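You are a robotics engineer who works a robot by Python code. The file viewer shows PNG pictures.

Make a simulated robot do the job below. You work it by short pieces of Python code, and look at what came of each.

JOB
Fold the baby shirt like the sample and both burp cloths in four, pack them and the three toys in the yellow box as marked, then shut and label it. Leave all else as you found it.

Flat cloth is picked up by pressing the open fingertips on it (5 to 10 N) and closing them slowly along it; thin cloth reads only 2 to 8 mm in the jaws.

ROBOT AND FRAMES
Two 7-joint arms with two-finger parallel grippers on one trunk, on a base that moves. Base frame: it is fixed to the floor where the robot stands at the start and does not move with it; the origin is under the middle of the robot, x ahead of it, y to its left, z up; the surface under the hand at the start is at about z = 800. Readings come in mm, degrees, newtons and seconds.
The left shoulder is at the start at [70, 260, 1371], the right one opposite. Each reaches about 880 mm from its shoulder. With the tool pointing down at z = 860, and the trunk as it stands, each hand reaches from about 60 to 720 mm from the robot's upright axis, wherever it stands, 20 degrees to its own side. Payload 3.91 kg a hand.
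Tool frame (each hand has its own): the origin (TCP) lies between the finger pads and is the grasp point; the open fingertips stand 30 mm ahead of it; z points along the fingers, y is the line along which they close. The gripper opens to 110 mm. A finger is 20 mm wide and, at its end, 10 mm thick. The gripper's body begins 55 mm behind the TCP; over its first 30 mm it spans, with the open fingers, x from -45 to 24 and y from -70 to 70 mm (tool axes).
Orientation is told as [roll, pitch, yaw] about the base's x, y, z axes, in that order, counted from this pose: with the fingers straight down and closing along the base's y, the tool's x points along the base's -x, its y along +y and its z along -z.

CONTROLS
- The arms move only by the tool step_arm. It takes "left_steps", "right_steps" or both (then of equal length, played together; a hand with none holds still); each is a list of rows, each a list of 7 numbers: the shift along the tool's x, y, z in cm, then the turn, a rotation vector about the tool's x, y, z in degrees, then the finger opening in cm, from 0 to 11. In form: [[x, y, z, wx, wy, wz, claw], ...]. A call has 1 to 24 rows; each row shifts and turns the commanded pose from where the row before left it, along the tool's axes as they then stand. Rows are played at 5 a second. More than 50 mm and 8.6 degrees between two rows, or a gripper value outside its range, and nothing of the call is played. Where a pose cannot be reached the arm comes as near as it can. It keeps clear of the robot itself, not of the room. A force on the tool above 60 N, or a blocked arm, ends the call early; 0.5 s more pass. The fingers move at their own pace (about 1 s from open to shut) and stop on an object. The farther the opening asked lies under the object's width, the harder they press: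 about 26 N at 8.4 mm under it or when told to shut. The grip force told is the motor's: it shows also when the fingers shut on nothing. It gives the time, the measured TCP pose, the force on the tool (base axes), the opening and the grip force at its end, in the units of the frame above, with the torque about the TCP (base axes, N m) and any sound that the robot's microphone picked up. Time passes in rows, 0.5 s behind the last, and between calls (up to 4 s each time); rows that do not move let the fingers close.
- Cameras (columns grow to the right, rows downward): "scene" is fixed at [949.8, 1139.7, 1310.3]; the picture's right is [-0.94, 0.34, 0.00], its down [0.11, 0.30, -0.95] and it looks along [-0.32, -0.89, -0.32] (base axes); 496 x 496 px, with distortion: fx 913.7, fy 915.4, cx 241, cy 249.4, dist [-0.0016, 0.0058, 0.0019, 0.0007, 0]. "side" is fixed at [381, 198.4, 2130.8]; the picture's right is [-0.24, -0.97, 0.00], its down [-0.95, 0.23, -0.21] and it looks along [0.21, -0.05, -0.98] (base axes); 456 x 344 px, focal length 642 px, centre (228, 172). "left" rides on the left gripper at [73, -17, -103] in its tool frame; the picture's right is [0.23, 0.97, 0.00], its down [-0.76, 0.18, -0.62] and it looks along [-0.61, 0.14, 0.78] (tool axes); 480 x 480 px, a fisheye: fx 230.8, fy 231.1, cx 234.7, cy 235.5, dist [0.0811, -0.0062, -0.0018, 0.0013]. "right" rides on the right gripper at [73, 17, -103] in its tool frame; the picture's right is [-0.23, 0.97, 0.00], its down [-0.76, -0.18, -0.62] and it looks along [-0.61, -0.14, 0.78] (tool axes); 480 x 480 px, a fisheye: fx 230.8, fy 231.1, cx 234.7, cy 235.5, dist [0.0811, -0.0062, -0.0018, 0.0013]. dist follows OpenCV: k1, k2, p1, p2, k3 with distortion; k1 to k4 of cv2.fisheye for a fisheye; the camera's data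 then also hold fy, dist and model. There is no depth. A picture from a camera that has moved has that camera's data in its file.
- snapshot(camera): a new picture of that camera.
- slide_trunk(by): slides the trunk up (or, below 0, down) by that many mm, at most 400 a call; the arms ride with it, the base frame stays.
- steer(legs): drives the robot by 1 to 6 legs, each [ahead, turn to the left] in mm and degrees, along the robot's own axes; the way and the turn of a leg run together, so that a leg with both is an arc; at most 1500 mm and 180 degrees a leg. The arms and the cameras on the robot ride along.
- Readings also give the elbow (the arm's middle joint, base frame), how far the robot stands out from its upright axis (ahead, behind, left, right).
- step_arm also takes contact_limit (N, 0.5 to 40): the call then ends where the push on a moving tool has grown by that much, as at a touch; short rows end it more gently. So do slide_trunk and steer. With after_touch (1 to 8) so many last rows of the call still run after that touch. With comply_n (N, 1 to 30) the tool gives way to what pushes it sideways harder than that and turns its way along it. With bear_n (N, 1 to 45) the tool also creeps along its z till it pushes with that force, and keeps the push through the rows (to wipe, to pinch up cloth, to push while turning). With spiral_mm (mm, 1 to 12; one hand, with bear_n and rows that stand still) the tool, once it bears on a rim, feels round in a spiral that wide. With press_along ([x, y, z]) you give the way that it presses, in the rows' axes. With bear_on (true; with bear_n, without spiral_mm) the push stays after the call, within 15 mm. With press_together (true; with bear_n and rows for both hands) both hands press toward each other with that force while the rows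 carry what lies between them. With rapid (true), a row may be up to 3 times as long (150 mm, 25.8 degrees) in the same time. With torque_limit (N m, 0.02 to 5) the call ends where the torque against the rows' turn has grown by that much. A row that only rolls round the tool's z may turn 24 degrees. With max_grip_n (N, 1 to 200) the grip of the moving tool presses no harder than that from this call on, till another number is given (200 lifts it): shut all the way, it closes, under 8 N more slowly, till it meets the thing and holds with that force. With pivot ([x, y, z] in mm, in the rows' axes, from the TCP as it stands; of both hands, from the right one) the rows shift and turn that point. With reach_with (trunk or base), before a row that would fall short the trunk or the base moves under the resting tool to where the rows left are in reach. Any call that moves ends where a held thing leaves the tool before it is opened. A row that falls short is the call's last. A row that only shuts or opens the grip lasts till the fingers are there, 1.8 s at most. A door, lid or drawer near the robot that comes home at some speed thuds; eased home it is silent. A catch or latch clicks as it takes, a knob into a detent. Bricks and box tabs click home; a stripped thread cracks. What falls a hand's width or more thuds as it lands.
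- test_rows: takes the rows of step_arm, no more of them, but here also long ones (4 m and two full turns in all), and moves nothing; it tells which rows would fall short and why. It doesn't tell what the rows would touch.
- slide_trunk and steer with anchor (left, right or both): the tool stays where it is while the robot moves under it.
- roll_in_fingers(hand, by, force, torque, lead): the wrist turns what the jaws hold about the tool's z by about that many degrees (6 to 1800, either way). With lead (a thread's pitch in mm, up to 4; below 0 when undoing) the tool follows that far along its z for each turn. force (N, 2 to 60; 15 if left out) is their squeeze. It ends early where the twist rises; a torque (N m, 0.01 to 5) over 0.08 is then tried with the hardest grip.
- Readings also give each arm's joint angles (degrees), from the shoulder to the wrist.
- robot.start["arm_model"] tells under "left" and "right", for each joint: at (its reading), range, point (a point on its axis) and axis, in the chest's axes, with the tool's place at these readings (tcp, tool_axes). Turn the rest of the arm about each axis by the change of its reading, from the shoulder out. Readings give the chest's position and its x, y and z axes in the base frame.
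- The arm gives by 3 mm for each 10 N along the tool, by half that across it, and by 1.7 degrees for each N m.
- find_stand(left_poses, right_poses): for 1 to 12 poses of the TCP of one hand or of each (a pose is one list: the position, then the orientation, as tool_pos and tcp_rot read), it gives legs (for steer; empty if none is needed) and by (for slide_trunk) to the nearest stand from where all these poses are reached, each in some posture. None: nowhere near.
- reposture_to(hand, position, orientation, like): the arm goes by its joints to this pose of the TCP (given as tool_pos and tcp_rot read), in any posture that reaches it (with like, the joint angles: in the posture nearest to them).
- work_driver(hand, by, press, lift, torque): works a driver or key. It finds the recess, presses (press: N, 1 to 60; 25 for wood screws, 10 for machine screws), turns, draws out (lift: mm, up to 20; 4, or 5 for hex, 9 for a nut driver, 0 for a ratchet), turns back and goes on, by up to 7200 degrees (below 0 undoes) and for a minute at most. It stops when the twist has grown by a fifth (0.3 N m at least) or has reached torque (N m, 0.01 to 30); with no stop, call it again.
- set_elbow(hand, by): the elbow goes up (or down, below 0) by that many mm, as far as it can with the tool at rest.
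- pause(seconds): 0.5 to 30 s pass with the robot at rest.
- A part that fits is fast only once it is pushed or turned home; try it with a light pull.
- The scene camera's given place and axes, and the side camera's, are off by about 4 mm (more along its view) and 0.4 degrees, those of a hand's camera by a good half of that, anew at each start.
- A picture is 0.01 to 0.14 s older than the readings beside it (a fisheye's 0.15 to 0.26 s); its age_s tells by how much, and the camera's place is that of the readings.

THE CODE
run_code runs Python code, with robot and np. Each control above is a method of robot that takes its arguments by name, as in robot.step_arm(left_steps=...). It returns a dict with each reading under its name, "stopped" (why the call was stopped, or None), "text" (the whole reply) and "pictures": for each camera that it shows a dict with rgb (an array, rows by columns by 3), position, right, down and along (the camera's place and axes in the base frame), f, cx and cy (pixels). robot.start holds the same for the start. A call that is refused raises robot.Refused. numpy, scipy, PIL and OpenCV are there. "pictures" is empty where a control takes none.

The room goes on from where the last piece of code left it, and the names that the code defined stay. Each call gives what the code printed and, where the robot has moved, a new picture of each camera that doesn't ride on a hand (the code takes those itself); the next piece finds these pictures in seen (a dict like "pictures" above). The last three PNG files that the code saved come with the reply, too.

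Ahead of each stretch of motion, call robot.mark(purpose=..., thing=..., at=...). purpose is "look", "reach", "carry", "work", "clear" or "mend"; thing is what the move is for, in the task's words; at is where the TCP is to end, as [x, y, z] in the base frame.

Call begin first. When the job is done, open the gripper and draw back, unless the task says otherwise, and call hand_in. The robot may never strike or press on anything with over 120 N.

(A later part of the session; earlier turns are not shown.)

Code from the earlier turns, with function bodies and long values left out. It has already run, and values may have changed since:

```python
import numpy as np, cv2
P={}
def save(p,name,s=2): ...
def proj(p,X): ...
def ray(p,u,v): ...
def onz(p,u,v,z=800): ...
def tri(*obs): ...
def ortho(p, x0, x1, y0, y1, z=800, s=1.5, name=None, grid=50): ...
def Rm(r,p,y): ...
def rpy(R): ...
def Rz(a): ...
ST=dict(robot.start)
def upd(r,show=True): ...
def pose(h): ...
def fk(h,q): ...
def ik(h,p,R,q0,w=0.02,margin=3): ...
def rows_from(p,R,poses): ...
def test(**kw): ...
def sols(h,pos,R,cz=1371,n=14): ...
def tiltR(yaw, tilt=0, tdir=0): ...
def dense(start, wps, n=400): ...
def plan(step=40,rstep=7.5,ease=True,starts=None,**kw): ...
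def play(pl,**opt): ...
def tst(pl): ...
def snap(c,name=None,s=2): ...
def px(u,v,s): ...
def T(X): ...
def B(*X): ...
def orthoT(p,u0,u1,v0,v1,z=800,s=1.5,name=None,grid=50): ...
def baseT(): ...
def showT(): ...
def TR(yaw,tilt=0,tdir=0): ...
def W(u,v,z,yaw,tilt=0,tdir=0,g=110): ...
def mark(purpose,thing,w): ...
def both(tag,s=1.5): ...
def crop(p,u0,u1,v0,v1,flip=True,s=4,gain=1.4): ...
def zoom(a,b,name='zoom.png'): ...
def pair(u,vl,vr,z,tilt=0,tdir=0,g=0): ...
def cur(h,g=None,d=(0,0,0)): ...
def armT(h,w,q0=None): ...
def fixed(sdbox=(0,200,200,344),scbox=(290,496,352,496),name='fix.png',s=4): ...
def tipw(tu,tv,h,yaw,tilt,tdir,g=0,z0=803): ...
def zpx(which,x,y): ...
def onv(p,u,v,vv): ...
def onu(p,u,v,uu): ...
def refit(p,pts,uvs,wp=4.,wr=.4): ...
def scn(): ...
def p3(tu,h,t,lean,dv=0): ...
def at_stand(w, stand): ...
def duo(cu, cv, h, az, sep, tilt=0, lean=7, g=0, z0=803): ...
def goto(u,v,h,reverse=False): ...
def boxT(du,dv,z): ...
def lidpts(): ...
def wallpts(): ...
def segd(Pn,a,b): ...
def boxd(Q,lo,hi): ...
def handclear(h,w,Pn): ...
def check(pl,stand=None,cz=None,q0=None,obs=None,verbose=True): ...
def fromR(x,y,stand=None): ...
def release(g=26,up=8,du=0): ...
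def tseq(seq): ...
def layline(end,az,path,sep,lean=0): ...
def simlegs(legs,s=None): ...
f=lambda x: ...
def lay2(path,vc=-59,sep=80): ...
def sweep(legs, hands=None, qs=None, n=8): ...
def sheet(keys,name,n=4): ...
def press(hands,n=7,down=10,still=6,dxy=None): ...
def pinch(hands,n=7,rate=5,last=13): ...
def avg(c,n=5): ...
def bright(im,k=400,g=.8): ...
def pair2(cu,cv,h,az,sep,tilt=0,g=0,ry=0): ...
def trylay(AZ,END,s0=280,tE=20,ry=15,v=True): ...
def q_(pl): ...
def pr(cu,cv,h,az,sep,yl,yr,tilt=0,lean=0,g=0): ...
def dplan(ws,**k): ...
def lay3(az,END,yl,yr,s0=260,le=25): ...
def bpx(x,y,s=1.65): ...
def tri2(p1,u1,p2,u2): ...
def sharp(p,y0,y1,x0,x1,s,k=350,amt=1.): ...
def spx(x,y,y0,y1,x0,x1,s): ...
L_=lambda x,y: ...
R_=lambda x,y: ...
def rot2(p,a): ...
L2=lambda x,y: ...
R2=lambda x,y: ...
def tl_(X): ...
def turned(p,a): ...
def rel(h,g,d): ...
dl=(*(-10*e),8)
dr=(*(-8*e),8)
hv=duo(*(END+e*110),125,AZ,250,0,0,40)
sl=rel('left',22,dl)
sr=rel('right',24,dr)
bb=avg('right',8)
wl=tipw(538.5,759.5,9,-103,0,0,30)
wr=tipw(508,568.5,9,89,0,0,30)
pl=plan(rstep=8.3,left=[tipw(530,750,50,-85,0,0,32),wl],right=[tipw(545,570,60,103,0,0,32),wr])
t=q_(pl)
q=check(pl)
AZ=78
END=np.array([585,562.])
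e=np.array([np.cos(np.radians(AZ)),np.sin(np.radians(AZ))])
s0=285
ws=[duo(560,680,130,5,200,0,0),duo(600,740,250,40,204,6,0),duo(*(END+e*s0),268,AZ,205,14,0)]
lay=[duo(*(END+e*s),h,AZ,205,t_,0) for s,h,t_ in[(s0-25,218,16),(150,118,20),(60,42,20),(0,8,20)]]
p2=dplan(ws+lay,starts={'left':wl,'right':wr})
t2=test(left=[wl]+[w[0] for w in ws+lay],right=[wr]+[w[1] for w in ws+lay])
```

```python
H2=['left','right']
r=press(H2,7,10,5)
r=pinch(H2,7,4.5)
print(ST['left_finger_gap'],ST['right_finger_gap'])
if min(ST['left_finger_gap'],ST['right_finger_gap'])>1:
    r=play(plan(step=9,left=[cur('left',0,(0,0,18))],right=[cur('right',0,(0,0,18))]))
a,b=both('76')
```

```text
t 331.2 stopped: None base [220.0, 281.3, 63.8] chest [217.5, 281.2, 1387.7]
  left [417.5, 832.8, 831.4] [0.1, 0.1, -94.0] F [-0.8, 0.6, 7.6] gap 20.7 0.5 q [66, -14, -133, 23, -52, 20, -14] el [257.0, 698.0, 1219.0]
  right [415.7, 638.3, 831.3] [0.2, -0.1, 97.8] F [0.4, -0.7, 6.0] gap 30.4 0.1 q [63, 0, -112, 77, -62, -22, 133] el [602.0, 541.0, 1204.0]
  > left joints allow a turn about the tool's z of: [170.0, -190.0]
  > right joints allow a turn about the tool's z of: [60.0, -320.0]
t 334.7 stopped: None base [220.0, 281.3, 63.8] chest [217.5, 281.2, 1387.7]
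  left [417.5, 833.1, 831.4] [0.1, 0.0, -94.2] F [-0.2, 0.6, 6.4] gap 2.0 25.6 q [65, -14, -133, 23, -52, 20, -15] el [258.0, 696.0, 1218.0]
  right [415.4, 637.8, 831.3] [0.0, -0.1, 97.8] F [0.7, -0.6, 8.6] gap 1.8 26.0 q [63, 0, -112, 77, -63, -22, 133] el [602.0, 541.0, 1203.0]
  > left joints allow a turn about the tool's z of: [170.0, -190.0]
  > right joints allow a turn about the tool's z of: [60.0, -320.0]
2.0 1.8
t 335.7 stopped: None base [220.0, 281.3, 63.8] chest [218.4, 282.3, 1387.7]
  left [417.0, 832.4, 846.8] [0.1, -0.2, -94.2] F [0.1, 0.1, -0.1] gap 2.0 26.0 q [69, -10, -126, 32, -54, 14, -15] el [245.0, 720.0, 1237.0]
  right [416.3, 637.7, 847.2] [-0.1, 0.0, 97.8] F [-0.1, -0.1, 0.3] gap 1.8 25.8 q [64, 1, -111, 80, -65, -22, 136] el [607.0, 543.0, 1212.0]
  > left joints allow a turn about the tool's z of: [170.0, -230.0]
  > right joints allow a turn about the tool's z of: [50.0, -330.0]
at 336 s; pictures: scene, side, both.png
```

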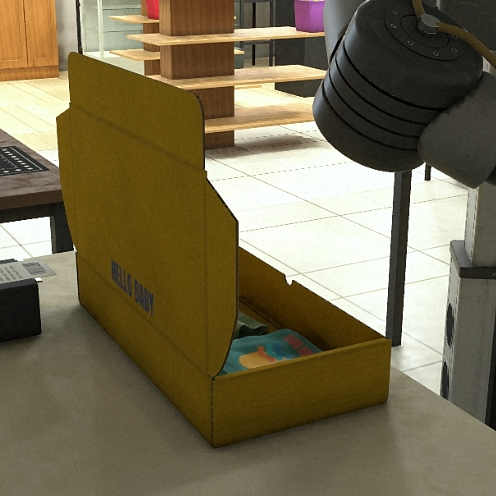

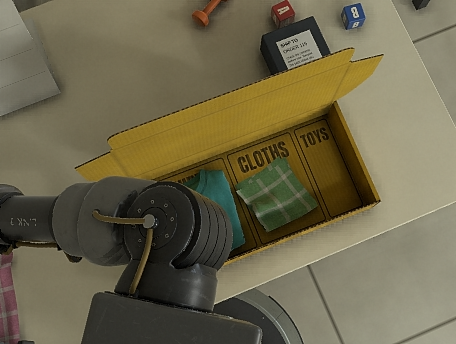

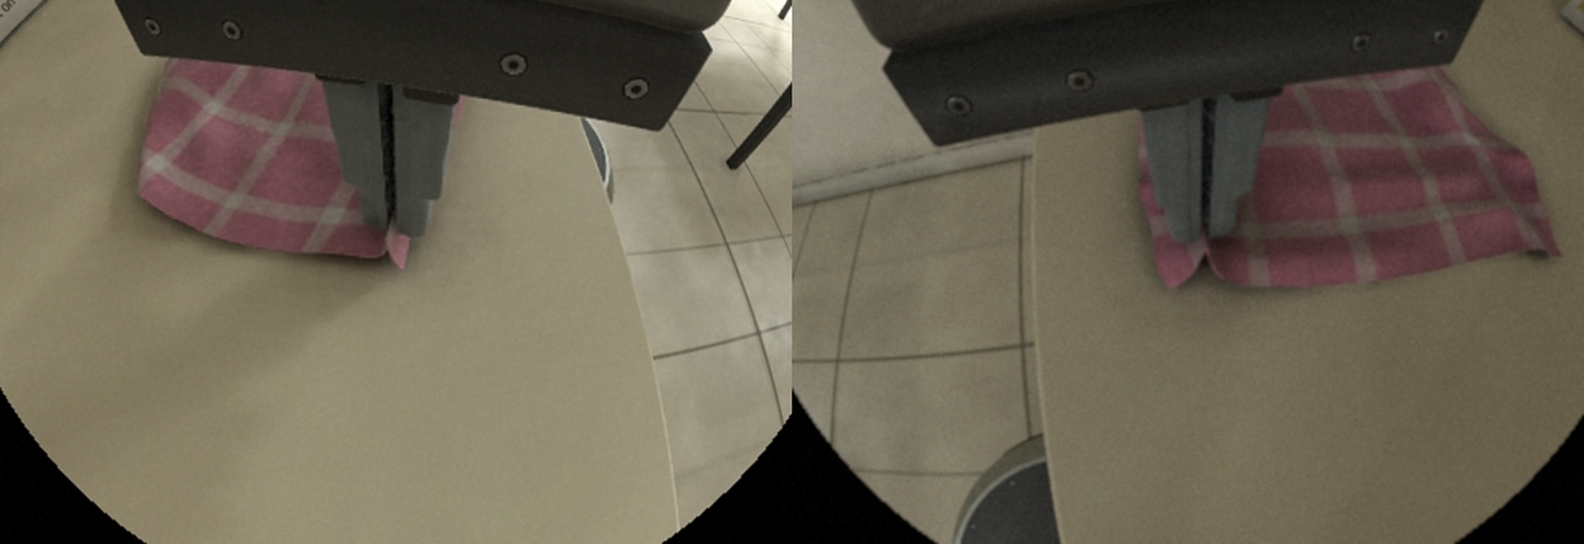

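```python
ws=[duo(565,665,135,-3,197,0,0),duo(600,735,255,35,199,6,0),duo(*(END+e*s0),268,AZ,199,14,0)]
pl=dplan(ws,step=32,rstep=7);t=q_(pl);print(t)
if 'every row' in t:
    mark('mend','pink burp cloth: hang it open',ws[-1][0])
    r=play(pl);a,b=both('77')
```

```text
every row is in reach
t 340.6 stopped: None base [220.0, 281.3, 63.8] chest [217.8, 282.9, 1387.8]
  left [409.6, 927.1, 1098.9] [14.1, 0.3, -3.2] F [1.5, 0.6, -0.2] gap 2.0 26.4 q [96, 3, -112, 61, -72, 1, 83] el [189.0, 795.0, 1414.0]
  right [608.9, 916.6, 1097.8] [-13.7, -0.2, 176.6] F [-1.7, -0.4, 0.6] gap 1.8 26.2 q [93, -12, -139, 26, -50, 38, 35] el [558.0, 603.0, 1382.0]
  > left joints allow a turn about the tool's z of: [270.0, -100.0]
  > right joints allow a turn about the tool's z of: [140.0, -220.0]
at 341 s; pictures: scene, side, both.png
```

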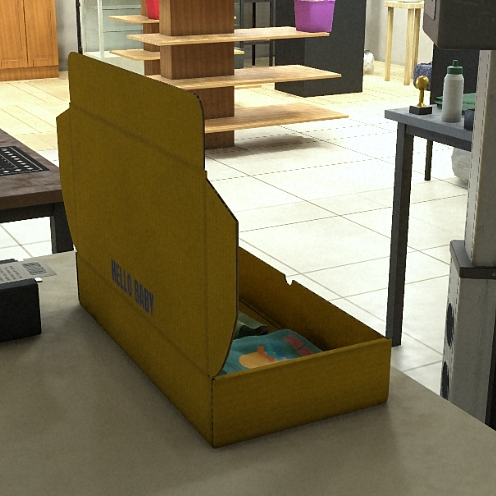

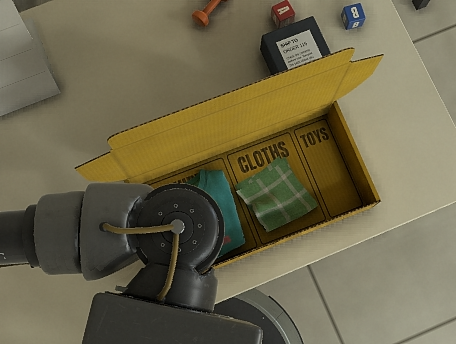

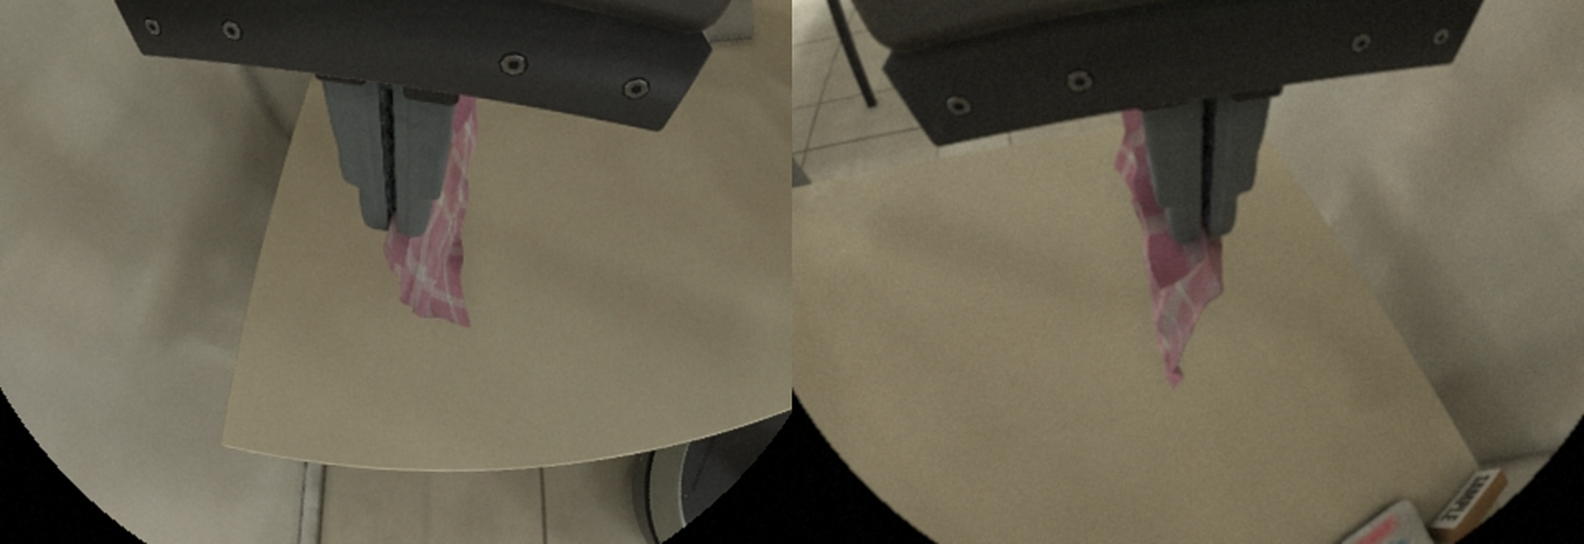

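```python
lay=[duo(*(END+e*s),h,AZ,199,t_,0) for s,h,t_ in[(280,226,15),(212,186,18),(125,110,20),(52,40,20),(0,8,20)]]
pl=dplan(lay,step=26);t=q_(pl);print(t)
if 'every row' in t:
    mark('mend','pink burp cloth: lay it out flat',lay[-1][0])
    r=play(pl)
    sl=rel('left',24,(*(-10*e),8));sr=rel('right',24,(*(-10*e),8))
    hv=duo(*(END+e*100),85,AZ,225,0,0,40)
    p2=plan(rstep=8.3,starts={'left':sl[-1],'right':sr[-1]},left=[cur('left',30,(-2,-5,50)),hv[0]],right=[(cur('right',30,(2,-5,50))),hv[1]])
    pl={'left':sl+p2['left'],'right':sr+p2['right']};t=q_(pl);print(t)
    if 'every row' in t:
        mark('reach','pink burp cloth: its middle line',hv[0])
        r=play(pl);a,b=both('78')
        aa=avg('left',4);bb=avg('right',4);aa['rgb']=bright(aa['rgb'],330);bb['rgb']=bright(bb['rgb'],360)
        orthoT(aa,440,800,480,860,803,2.6,'o1.png',50);orthoT(bb,440,800,480,860,803,2.6,'o2.png',50)
```

```text
every row is in reach
t 346.6 stopped: None base [220.0, 281.3, 63.8] chest [218.2, 282.5, 1387.5]
  left [394.4, 638.7, 840.7] [19.7, 0.1, -3.4] F [0.6, 0.4, 0.2] gap 2.0 26.5 q [64, -12, -122, 80, -71, -38, 122] el [249.0, 701.0, 1212.0]
  right [592.6, 629.0, 838.8] [-20.0, 0.1, 176.7] F [-0.6, -0.8, 0.6] gap 1.8 26.4 q [68, 28, -123, 95, -30, -35, 33] el [757.0, 449.0, 1242.0]
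  > left joints allow a turn about the tool's z of: [300.0, -60.0]
  > right joints allow a turn about the tool's z of: [290.0, -220.0]
every row is in reach
t 349.5 stopped: None base [220.0, 281.4, 63.8] chest [218.0, 282.9, 1387.8]
  left [385.2, 750.0, 917.4] [0.2, -0.2, -3.4] F [-0.3, 0.5, -0.1] gap 39.2 0.0 q [77, 3, -114, 79, -63, -8, 99] el [181.0, 787.0, 1293.0]
  right [611.6, 737.2, 918.3] [-0.1, -0.2, 176.9] F [0.0, -0.3, 0.5] gap 38.7 0.1 q [80, 10, -119, 64, -58, 4, 35] el [679.0, 546.0, 1307.0]
  > left joints allow a turn about the tool's z of: [290.0, -80.0]
  > right joints allow a turn about the tool's z of: [160.0, -220.0]
at 349 s; pictures: scene, side, both.png, o1.png, o2.png
```

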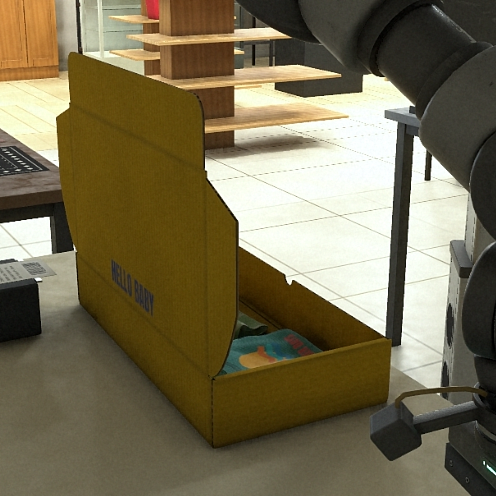

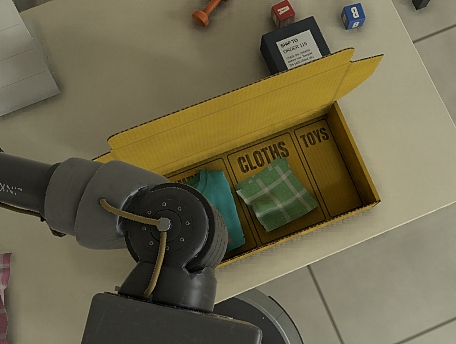

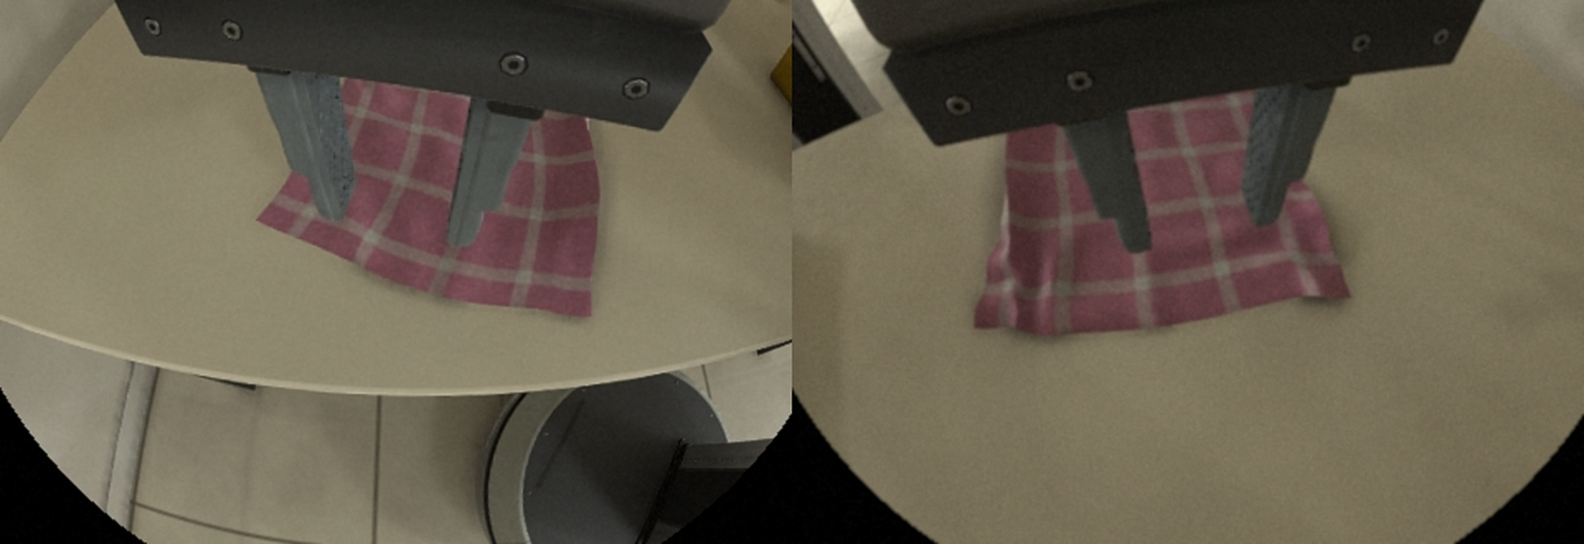

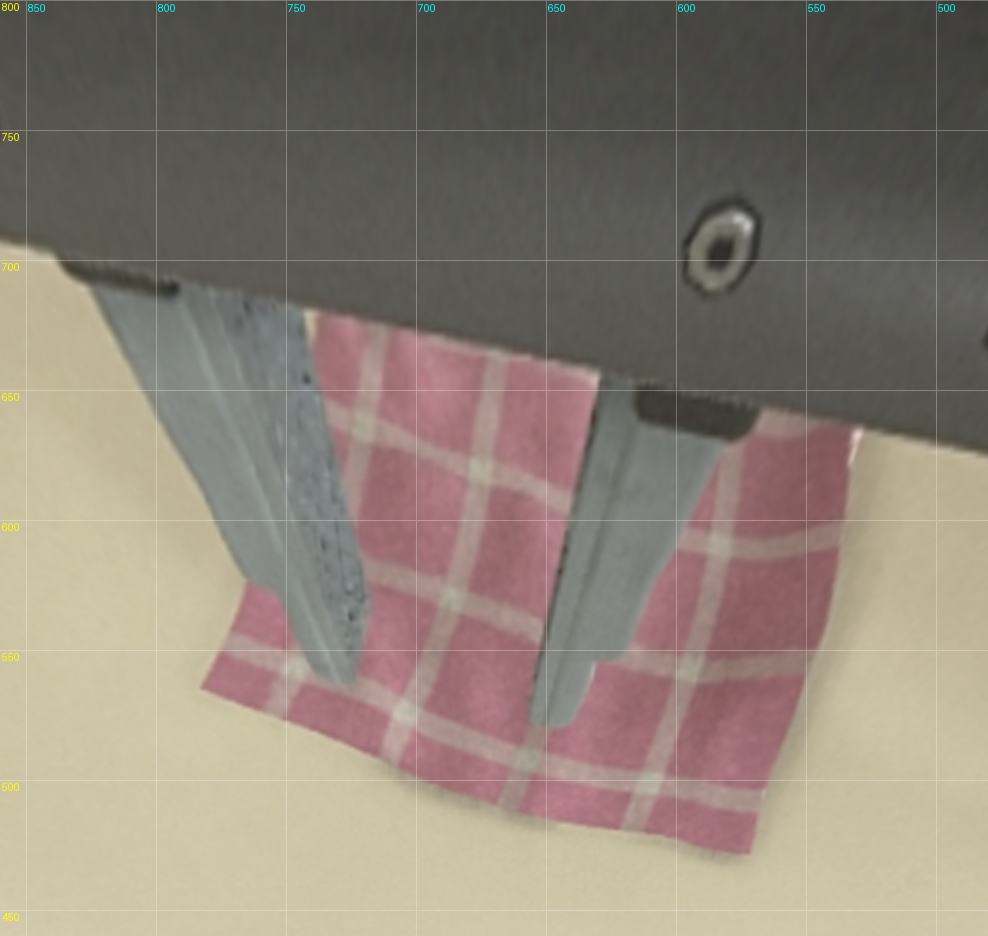

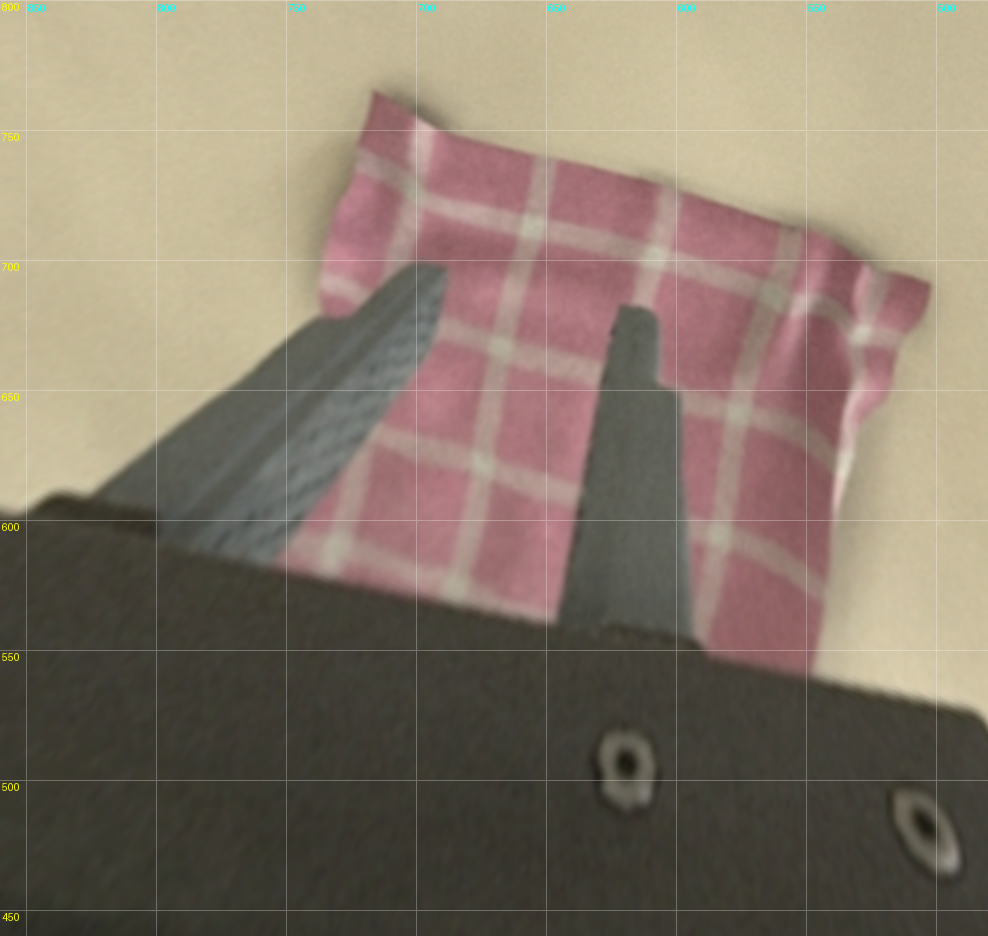

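```python
AZ=75.5;e=np.array([np.cos(np.radians(AZ)),np.sin(np.radians(AZ))])
C=np.array([609.3,636.])+1.5*e
w=duo(*C,9,AZ,202,0,0,40)
pl=dplan([w],step=30);t=q_(pl);print(t)
END=np.array([583,555.])
ws=[duo(*(C+e*8),60,AZ,202,3,0),duo(*(END+e*150),140,AZ,202,10,0)]+layline(END,AZ,[(140,120,13),(104,98,18),(44,45,23),(0,8,24)],202,0)
t2=test(left=[w[0]]+[x[0] for x in ws],right=[w[1]]+[x[1] for x in ws])['text'];check(dplan([w]+ws))
if 'every row' in t and 'every row' in t2:
    mark('reach','pink burp cloth: its middle line',w[0])
    r=play(pl)
    mark('work','pink burp cloth: pinch for the first fold',duo(*C,0,AZ,202,0,0,40)[0])
    r=press(H2,7,10,5);r=pinch(H2,7,4.5)
    print(ST['left_finger_gap'],ST['right_finger_gap'])
    if min(ST['left_finger_gap'],ST['right_finger_gap'])>1:
        mark('work','pink burp cloth: first fold',ws[-1][0])
        r=play(dplan([duo(*C,14,AZ,202,0,0)]+ws[:2],step=24))
    a,b=both('79')
```

```text
every row is in reach
every row is in reach
left err 0 {'lid': (251, 'wrist', 12), 'walls': (233, 'wrist', 12)} q [64, -14, -127, 81, -71, -41, 126] elbow [ 364.  643. 1213.]
right err 0 {'lid': (70, 'upper', 12), 'walls': (192, 'body', 12)} q [67, 29, -126, 99, -23, -41, 32] elbow [ 822.  314. 1236.]
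t 350.7 stopped: None base [220.0, 281.3, 63.8] chest [218.4, 282.5, 1387.5]
  left [406.4, 732.5, 841.7] [-0.1, 0.1, -5.5] F [-0.4, 0.6, 0.1] gap 39.2 0.0 q [69, -4, -120, 63, -56, -6, 91] el [214.0, 747.0, 1240.0]
  right [607.4, 711.9, 841.6] [-0.1, -0.2, 174.3] F [0.0, -0.5, 0.5] gap 38.7 0.1 q [71, 9, -120, 58, -52, 0, 34] el [666.0, 534.0, 1251.0]
  > left joints allow a turn about the tool's z of: [280.0, -170.0]
  > right joints allow a turn about the tool's z of: [320.0, -220.0]
t 352.0 stopped: None base [220.0, 281.3, 63.8] chest [217.3, 281.2, 1387.5]
  left [406.2, 732.7, 831.5] [0.0, 0.1, -5.5] F [0.1, 1.4, 5.3] gap 39.2 0.2 q [68, -5, -120, 60, -56, -6, 89] el [216.0, 742.0, 1233.0]
  right [606.9, 712.5, 831.3] [-0.1, 0.0, 174.3] F [1.0, -0.7, 8.2] gap 38.7 0.1 q [70, 8, -121, 55, -52, 1, 33] el [658.0, 535.0, 1242.0]
  > left joints allow a turn about the tool's z of: [280.0, -180.0]
  > right joints allow a turn about the tool's z of: [320.0, -220.0]
t 357.4 stopped: None base [220.0, 281.3, 63.8] chest [217.1, 280.8, 1387.6]
  left [406.1, 732.1, 831.5] [-0.1, 0.2, -5.8] F [-0.5, -0.6, 7.8] gap 2.0 26.1 q [68, -5, -120, 60, -56, -6, 89] el [217.0, 741.0, 1232.0]
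  right [606.5, 711.4, 831.3] [-0.4, 0.0, 174.3] F [-0.2, -1.1, 7.1] gap 2.0 26.0 q [70, 8, -120, 55, -51, 1, 33] el [660.0, 533.0, 1242.0]
  > left joints allow a turn about the tool's z of: [280.0, -180.0]
  > right joints allow a turn about the tool's z of: [320.0, -220.0]
2.0 2.0
t 359.6 stopped: None base [220.0, 281.3, 63.8] chest [218.6, 282.6, 1387.0]
  left [406.3, 791.4, 970.8] [10.2, -0.3, -5.8] F [0.2, 0.4, -0.4] gap 2.0 26.2 q [84, 2, -114, 80, -67, -12, 100] el [194.0, 790.0, 1334.0]
  right [608.2, 772.5, 969.6] [-9.5, 0.1, 173.9] F [-0.3, -0.5, 0.4] gap 2.0 25.8 q [84, 13, -114, 72, -57, -4, 40] el [697.0, 540.0, 1334.0]
  > left joints allow a turn about the tool's z of: [290.0, -80.0]
  > right joints allow a turn about the tool's z of: [150.0, -230.0]
at 360 s; pictures: scene, side, both.png
```

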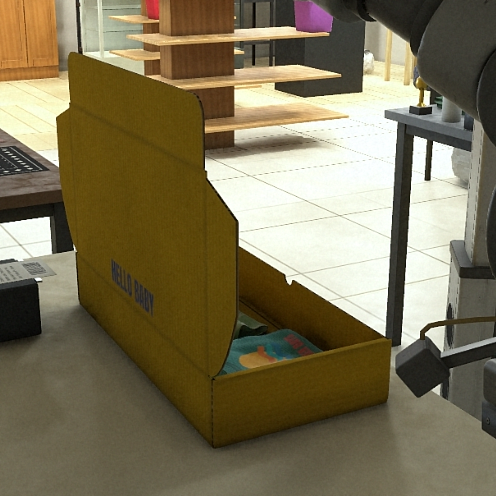

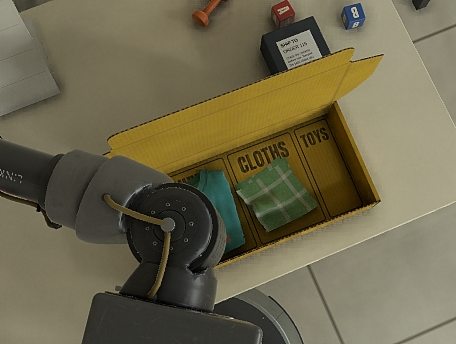

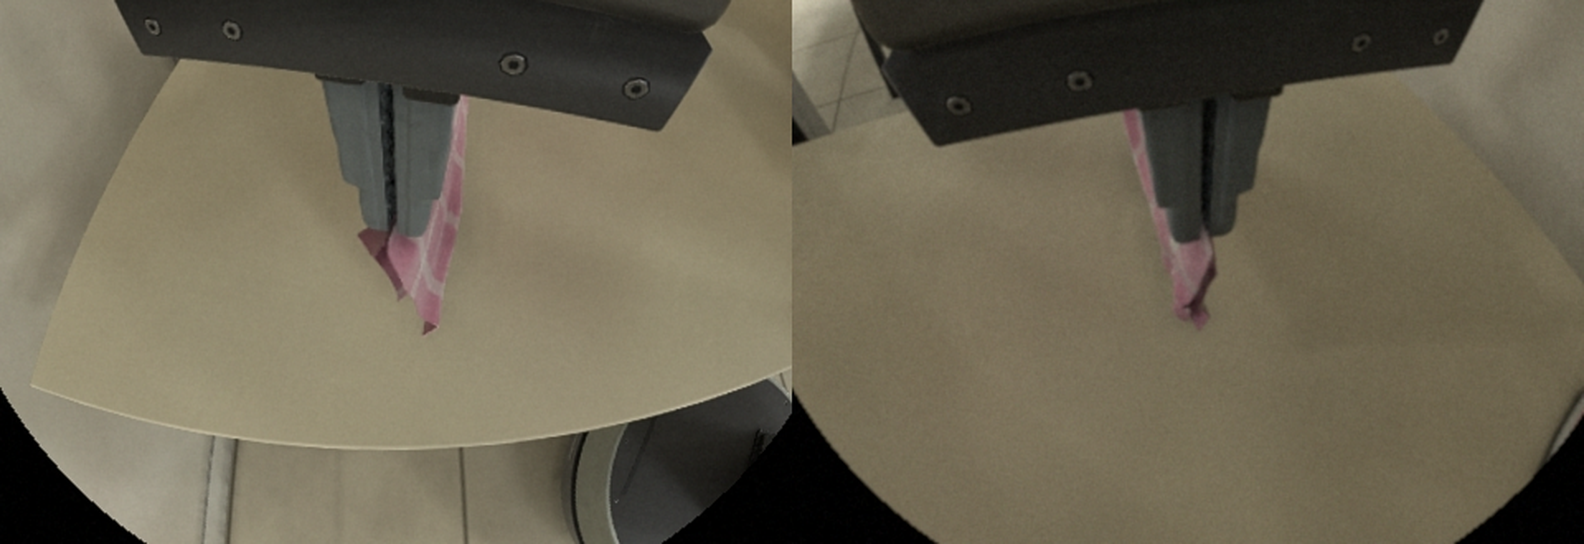

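```python
aa=avg('left',6);bb=avg('right',6)
save(np.hstack([sharp(aa,110,220,185,275,9,340),sharp(bb,110,220,195,285,9,380)]),'o1.png',1)
```

```text
at 361 s; pictures: o1.png
```

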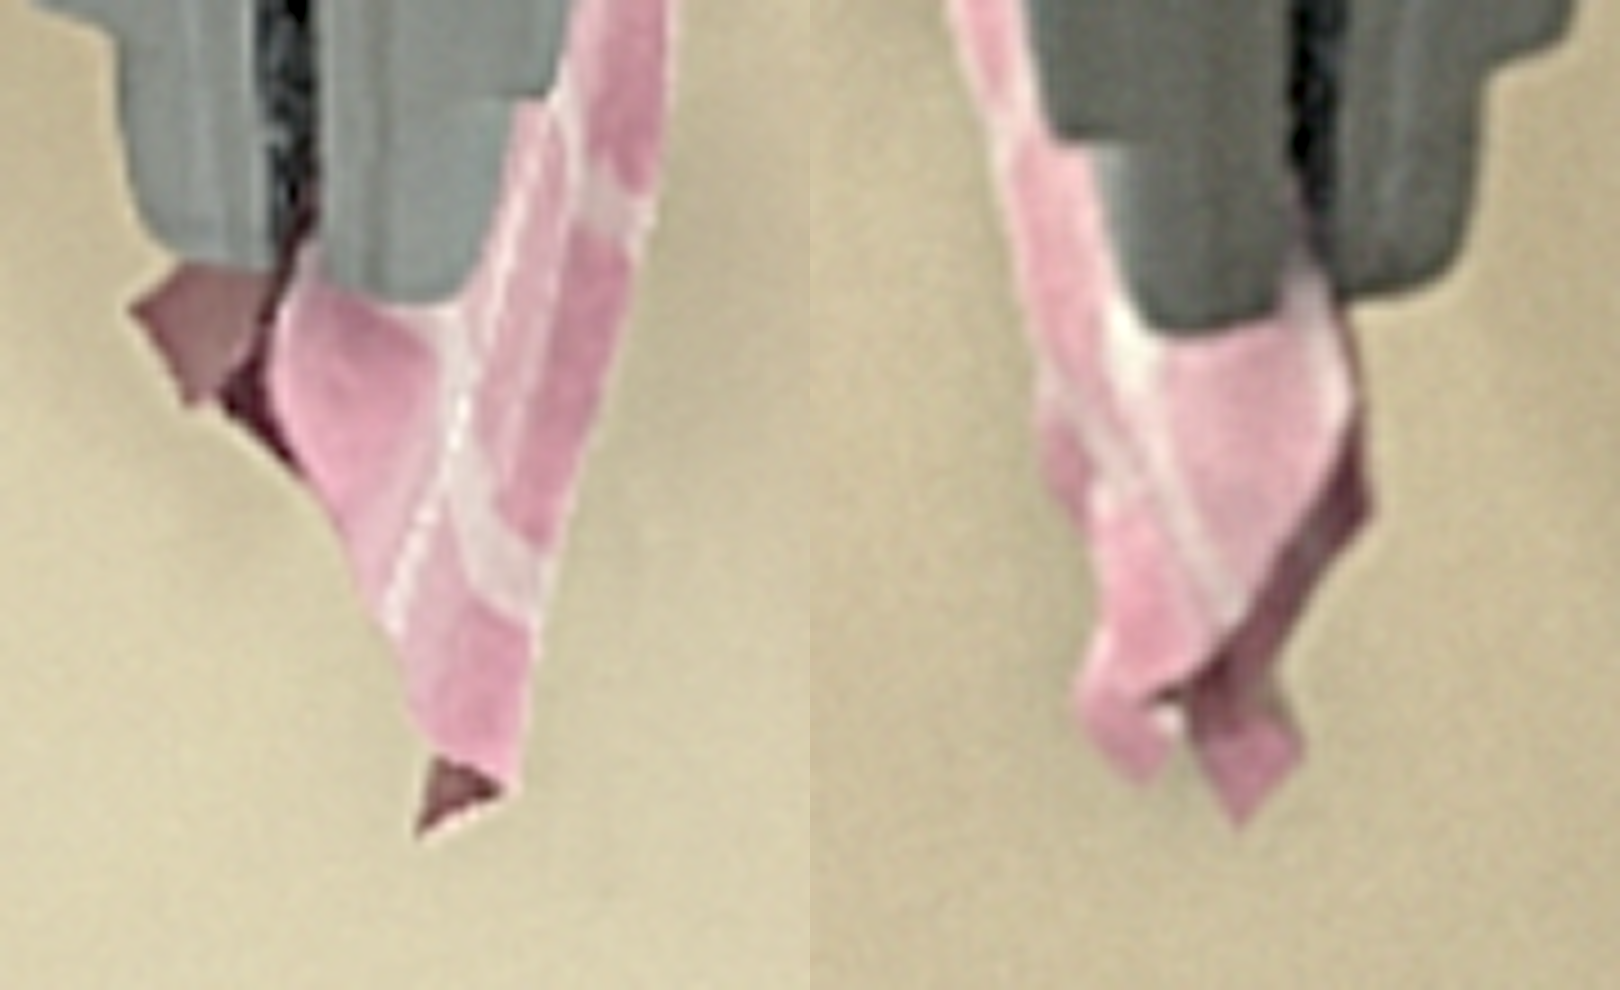

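```python
lay=layline(END,AZ,[(142,118,13),(104,94,18),(44,42,23),(0,8,24)],203,0)
pl=dplan(lay,step=20);t=q_(pl);print(t)
if 'every row' in t:
    r=play(pl)
    sl=rel('left',22,(*(-4*e),8));sr=rel('right',22,(*(-4*e),8))
    mid=duo(*(END+e*45),70,45,200,6,2,40)
    hv=duo(*(END+e*55),80,AZ-90,130,0,7,56)
    p2=plan(rstep=8.3,starts={'left':sl[-1],'right':sr[-1]},left=[cur('left',28,(0,0,45)),mid[0],hv[0]],right=[(cur('right',28,(0,0,45))),mid[1],hv[1]])
    pl={'left':sl+p2['left'],'right':sr+p2['right']};t=q_(pl);print(t);check(pl)
    if 'every row' in t:
        mark('reach','pink burp cloth: middle of the strip',hv[0])
        r=play(pl);a,b=both('80')
        aa=avg('left',4);bb=avg('right',4);aa['rgb']=bright(aa['rgb'],330);bb['rgb']=bright(bb['rgb'],360)
        orthoT(aa,440,760,480,760,805,3.2,'o1.png',20);orthoT(bb,440,760,480,760,805,3.2,'o2.png',20)
```

```text
every row is in reach
t 364.0 stopped: None base [220.0, 281.3, 63.8] chest [218.2, 282.5, 1387.8]
  left [390.0, 634.9, 838.6] [23.9, 0.1, -5.7] F [0.1, 0.3, 0.1] gap 2.0 25.8 q [63, -14, -126, 81, -72, -42, 125] el [258.0, 690.0, 1209.0]
  right [591.9, 614.1, 837.5] [-23.9, 0.1, 174.1] F [-0.5, -0.7, 0.5] gap 2.0 26.1 q [65, 30, -123, 99, -24, -42, 30] el [767.0, 427.0, 1230.0]
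  > left joints allow a turn about the tool's z of: [300.0, -60.0]
  > right joints allow a turn about the tool's z of: [280.0, -210.0]
every row is in reach
left err 5 {'lid': (248, 'wrist', 2), 'walls': (232, 'body', 2)} q [78, -21, -139, 38, -50, 32, 4] elbow [ 404.  636. 1293.]
right err 0 {'lid': (63, 'upper', 0), 'walls': (189, 'body', 2)} q [67, 15, -102, 100, -72, -31, 152] elbow [ 767.  392. 1236.]
t 368.9 stopped: None base [220.0, 281.3, 63.8] chest [218.3, 282.6, 1387.3]
  left [505.6, 759.7, 913.4] [-0.2, -7.0, -95.6] F [-0.2, 0.6, -0.3] gap 56.1 0.1 q [78, -24, -147, 37, -44, 38, 10] el [310.0, 680.0, 1294.0]
  right [491.5, 622.9, 912.8] [0.1, -7.5, 84.5] F [0.2, -0.5, 0.3] gap 55.9 0.1 q [67, 16, -102, 102, -72, -32, 152] el [701.0, 502.0, 1236.0]
  > left joints allow a turn about the tool's z of: [180.0, -170.0]
  > right joints allow a turn about the tool's z of: [20.0, -340.0]
at 369 s; pictures: scene, side, both.png, o1.png, o2.png
```

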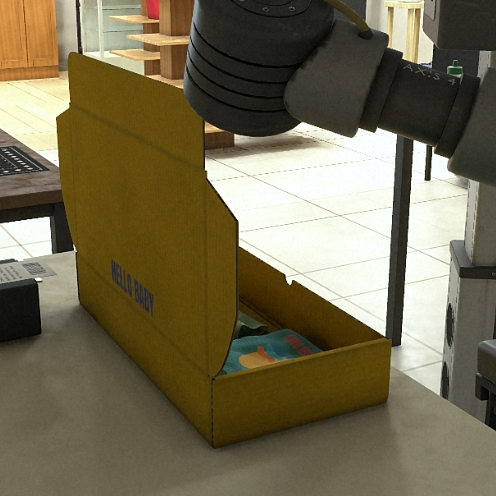

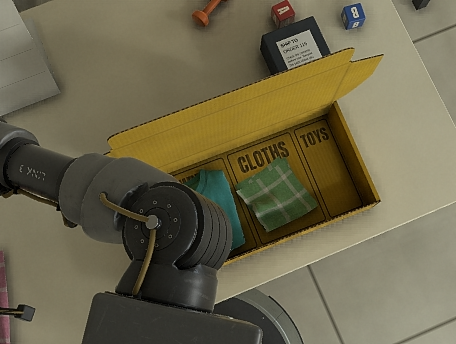

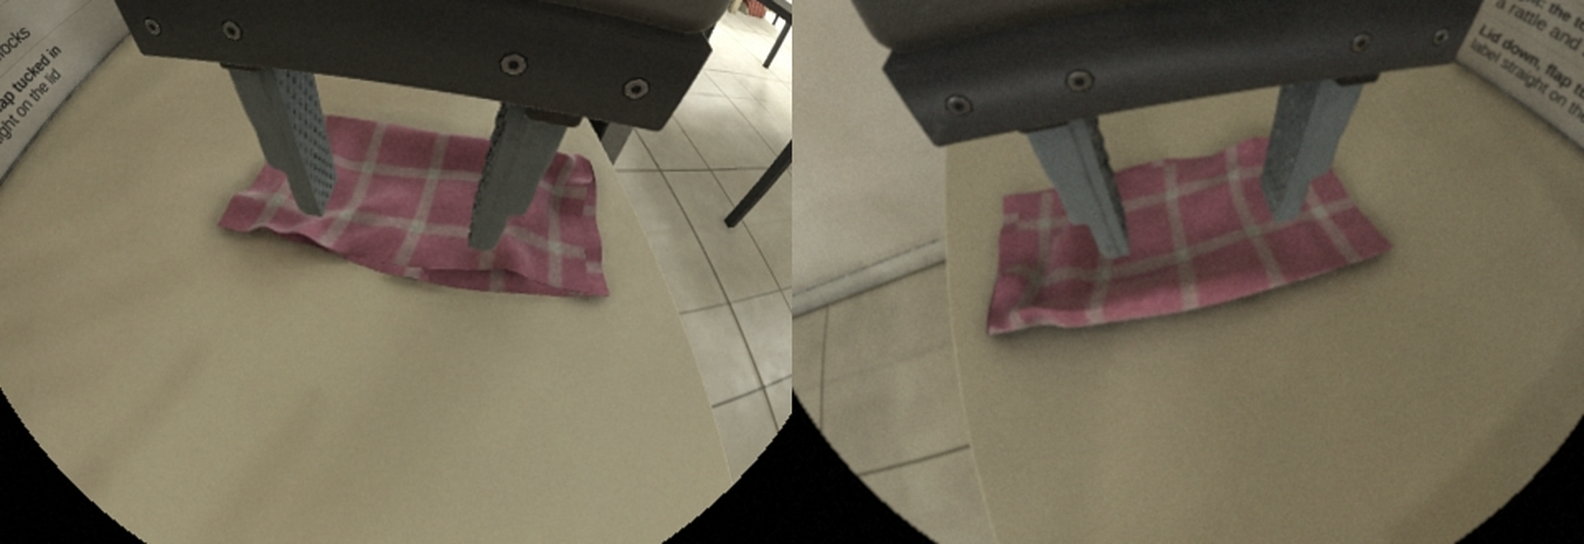

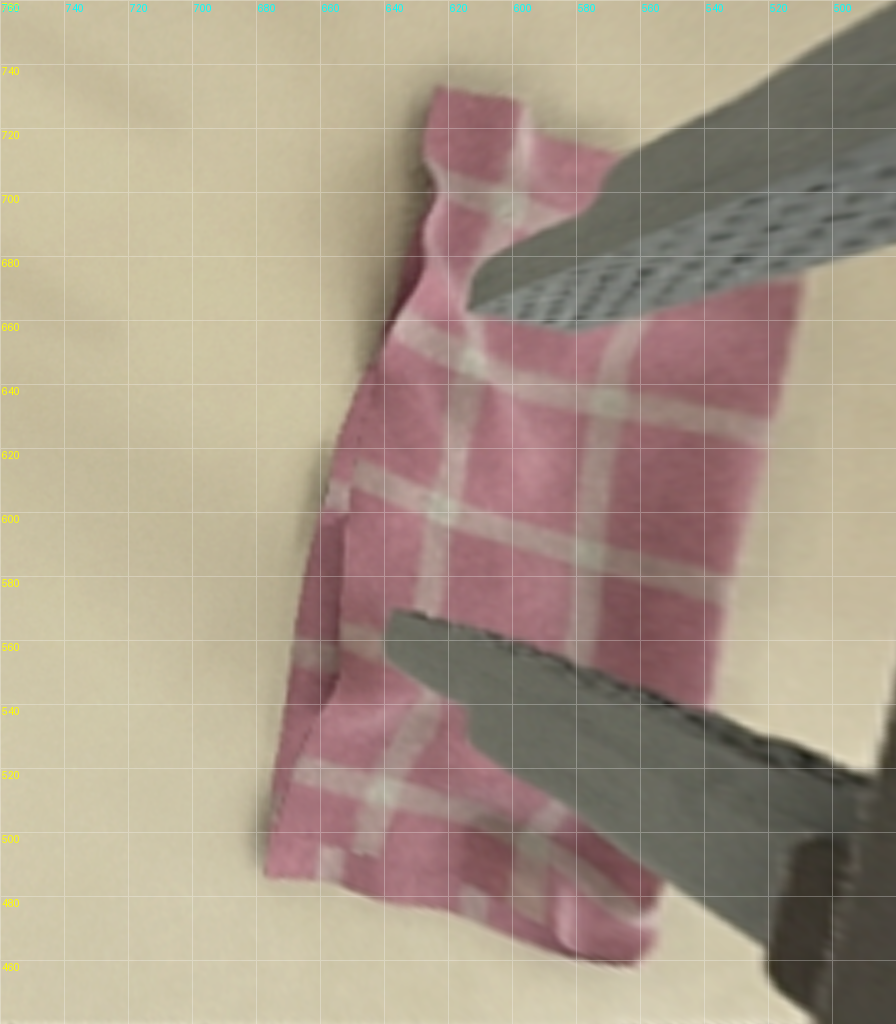

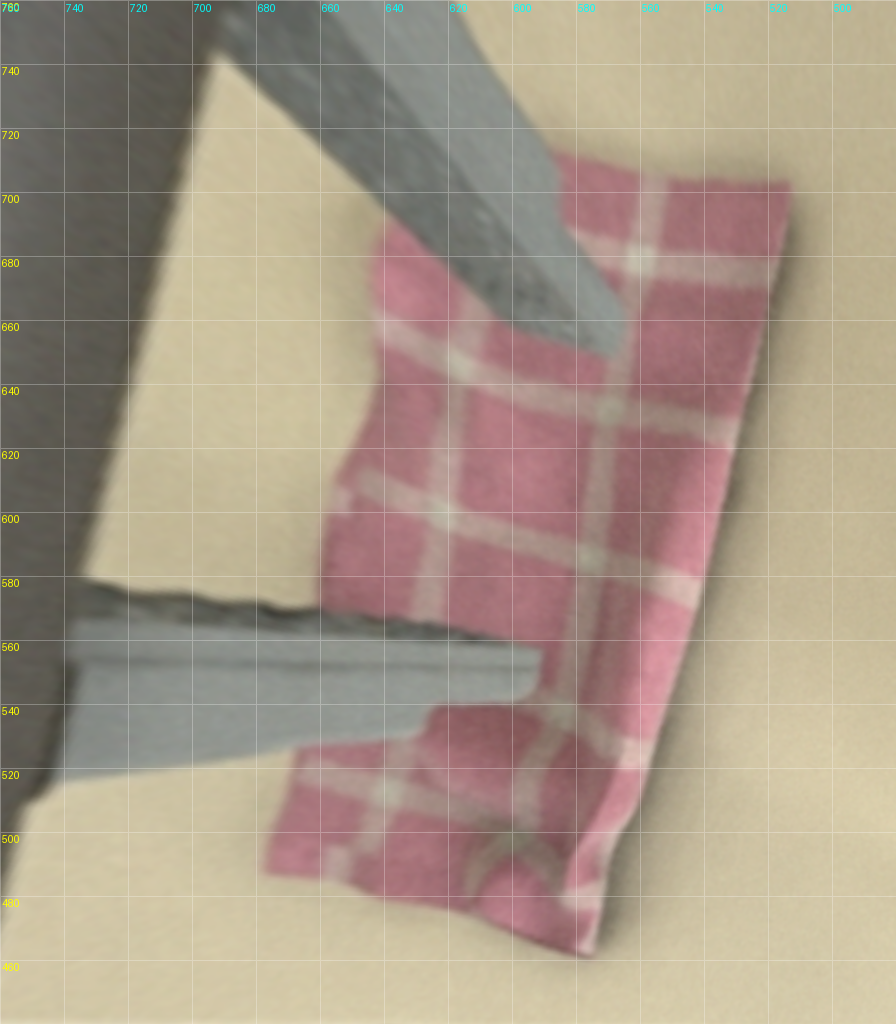

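```python
A2=-16.;nrm=np.array([np.cos(np.radians(A2+90)),np.sin(np.radians(A2+90))])
C=np.array([610.5,647])-nrm*(19+43);print(C)
w=duo(*C,16,A2,86,0,7,56);w0=duo(*C,0,A2,86,0,7,56)
up=[duo(*C,16,A2,86,0,7,0),duo(*(C+[-8,-5]),140,A2+6,86,0,9,0),duo(520,545,225,20,86,0,10,0)]
pl=dplan([w,w0]+up,step=30);print(q_(pl));q=check(pl)
check(dplan([w,w0]))
BS=(192,158,-18)
for hd in(0,):
    legs=goto(*BS,reverse=True);sweep(legs,{'left':up[-1][0],'right':up[-1][1]},q)
```

```text
[593.41048394 587.40177485]
left hand would fall short: row 2, 3, 4 (row 2: joint 2, 3 at its end (1 is at the shoulder); short by 19.0 mm and 0.0 degrees; another posture of the arm reaches the last pose; with reach_with the robot looks for a place from which the rows are in reach)
left err 17 {'lid': (317, 'wrist', 3), 'walls': (369, 'body', 3)} q [87, 6, -100, 102, -72, -1, 61] elbow [ 298.  765. 1360.]
right err 0 {'lid': (82, 'upper', 3), 'walls': (214, 'cam', 3)} q [83, 15, -98, 131, -82, -20, 149] elbow [ 781.  417. 1338.]
left err 19 {'lid': (317, 'wrist', 3), 'walls': (369, 'body', 3)} q [67, -21, -132, 33, -51, 19, -4] elbow [ 392.  614. 1232.]
right err 0 {'lid': (80, 'upper', 3), 'walls': (212, 'cam', 3)} q [60, 14, -106, 87, -60, -34, 140] elbow [ 748.  379. 1192.]
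[[0.0, -3.2], [-110.3, 0.0], [0.0, -69.9]]
sweep {'left': (25, 'lid', 'body', [192.0, 158.0, -1.0]), 'right': (88, 'lid', 'body', [192.0, 158.0, 17.0])}
at 369 s; pictures: scene, side
```

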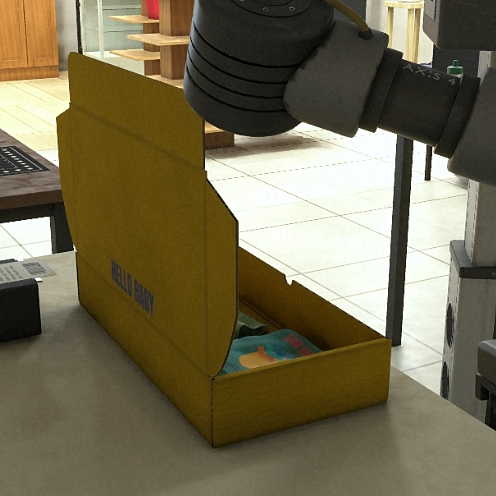

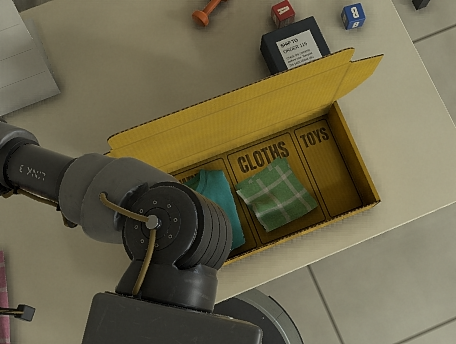

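```python
for hd in(48,45,42,38):
    st=(260,245,hd);print(hd)
    ws=[tuple(at_stand(x,st) for x in d) for d in(duo(*(END+e*55),80,AZ-90,130,0,7,56),w,w0)]
    print(q_(dplan(ws,step=30))[:200])
    check(dplan([w,w0],starts={'left':cur('left'),'right':cur('right')}),stand=st)
```

```text
48
every row is in reach
left err 0 {'lid': (310, 'wrist', 3), 'walls': (369, 'body', 3)} q [72, -16, -144, 45, -39, 24, 14] elbow [ 426.  639. 1253.]
right err 0 {'lid': (69, 'upper', 3), 'walls': (212, 'cam', 3)} q [61, 6, -107, 80, -59, -30, 134] elbow [ 726.  358. 1193.]
45
every row is in reach
left err 0 {'lid': (315, 'wrist', 3), 'walls': (369, 'body', 3)} q [74, -11, -142, 52, -38, 20, 16] elbow [ 435.  658. 1261.]
right err 0 {'lid': (65, 'upper', 3), 'walls': (212, 'cam', 3)} q [61, 3, -107, 77, -59, -29, 132] elbow [ 716.  349. 1194.]
42
every row is in reach
left err 0 {'lid': (318, 'wrist', 3), 'walls': (369, 'body', 3)} q [75, -7, -141, 57, -37, 17, 18] elbow [ 444.  675. 1267.]
right err 0 {'lid': (61, 'elbow', 3), 'walls': (212, 'cam', 3)} q [61, -1, -108, 74, -59, -28, 129] elbow [ 705.  342. 1196.]
38
every row is in reach
left err 0 {'lid': (321, 'body', 2), 'walls': (369, 'body', 3)} q [76, -1, -141, 64, -36, 13, 21] elbow [ 457.  693. 1275.]
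right err 0 {'lid': (56, 'elbow', 3), 'walls': (212, 'cam', 3)} q [61, -5, -109, 69, -58, -25, 126] elbow [ 689.  332. 1198.]
at 369 s; pictures: scene, side
```

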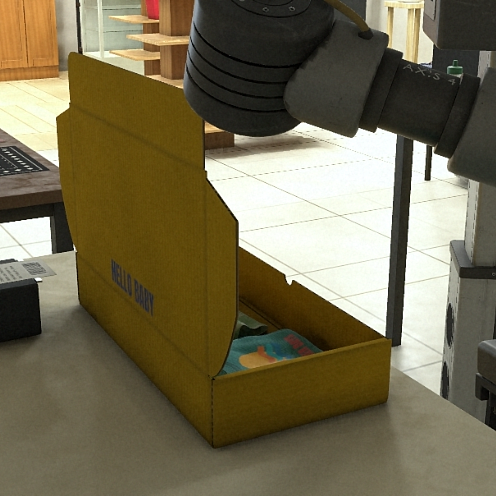

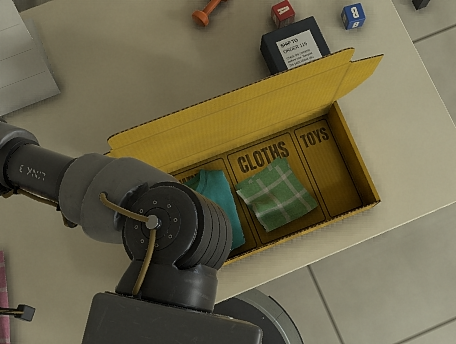

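```python
mark('reach','pink burp cloth: middle of the strip',w[0])
r=upd(robot.steer(legs=[[0,-9]],anchor='both'))
w=duo(*C,17,A2,86,0,7,56)
pl=dplan([w],step=25);t=q_(pl);print(t);check(pl)
if 'every row' in t:
    r=play(pl);a,b=both('81')
    aa=avg('left',4);bb=avg('right',4);aa['rgb']=bright(aa['rgb'],330);bb['rgb']=bright(bb['rgb'],360)
    orthoT(aa,500,700,500,700,804,4.5,'o1.png',20);orthoT(bb,500,700,500,700,804,4.5,'o2.png',20)
```

```text
t 371.2 stopped: None base [217.8, 286.3, 54.9] chest [218.1, 282.6, 1387.3]
  left [506.3, 758.6, 913.1] [-0.1, -6.8, -95.7] F [-0.1, 0.4, 0.0] gap 56.1 0.1 q [83, -8, -136, 57, -45, 23, 15] el [315.0, 748.0, 1321.0]
  right [491.4, 622.4, 912.6] [0.1, -7.2, 84.3] F [0.1, -0.5, 0.5] gap 55.9 0.1 q [67, 7, -102, 92, -72, -29, 144] el [681.0, 467.0, 1235.0]
every row is in reach
left err 0 {'lid': (317, 'wrist', 4), 'walls': (370, 'body', 4)} q [75, -12, -139, 53, -42, 19, 15] elbow [ 430.  665. 1270.]
right err 0 {'lid': (68, 'upper', 4), 'walls': (217, 'cam', 4)} q [62, 6, -105, 82, -63, -31, 135] elbow [ 728.  353. 1199.]
t 372.6 stopped: None base [217.8, 286.3, 54.9] chest [218.3, 282.5, 1387.2]
  left [503.6, 716.7, 849.4] [-0.1, -7.0, -97.3] F [-0.1, 0.7, -0.1] gap 56.1 0.0 q [71, -10, -126, 48, -53, 13, 3] el [314.0, 720.0, 1250.0]
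  right [492.2, 624.2, 849.9] [0.0, -6.9, 82.8] F [-0.2, -0.1, 0.4] gap 55.9 0.1 q [62, 5, -105, 81, -63, -30, 134] el [665.0, 457.0, 1199.0]
  > left joints allow a turn about the tool's z of: [190.0, -260.0]
  > right joints allow a turn about the tool's z of: [60.0, -330.0]
at 373 s; pictures: scene, side, both.png, o1.png, o2.png
```

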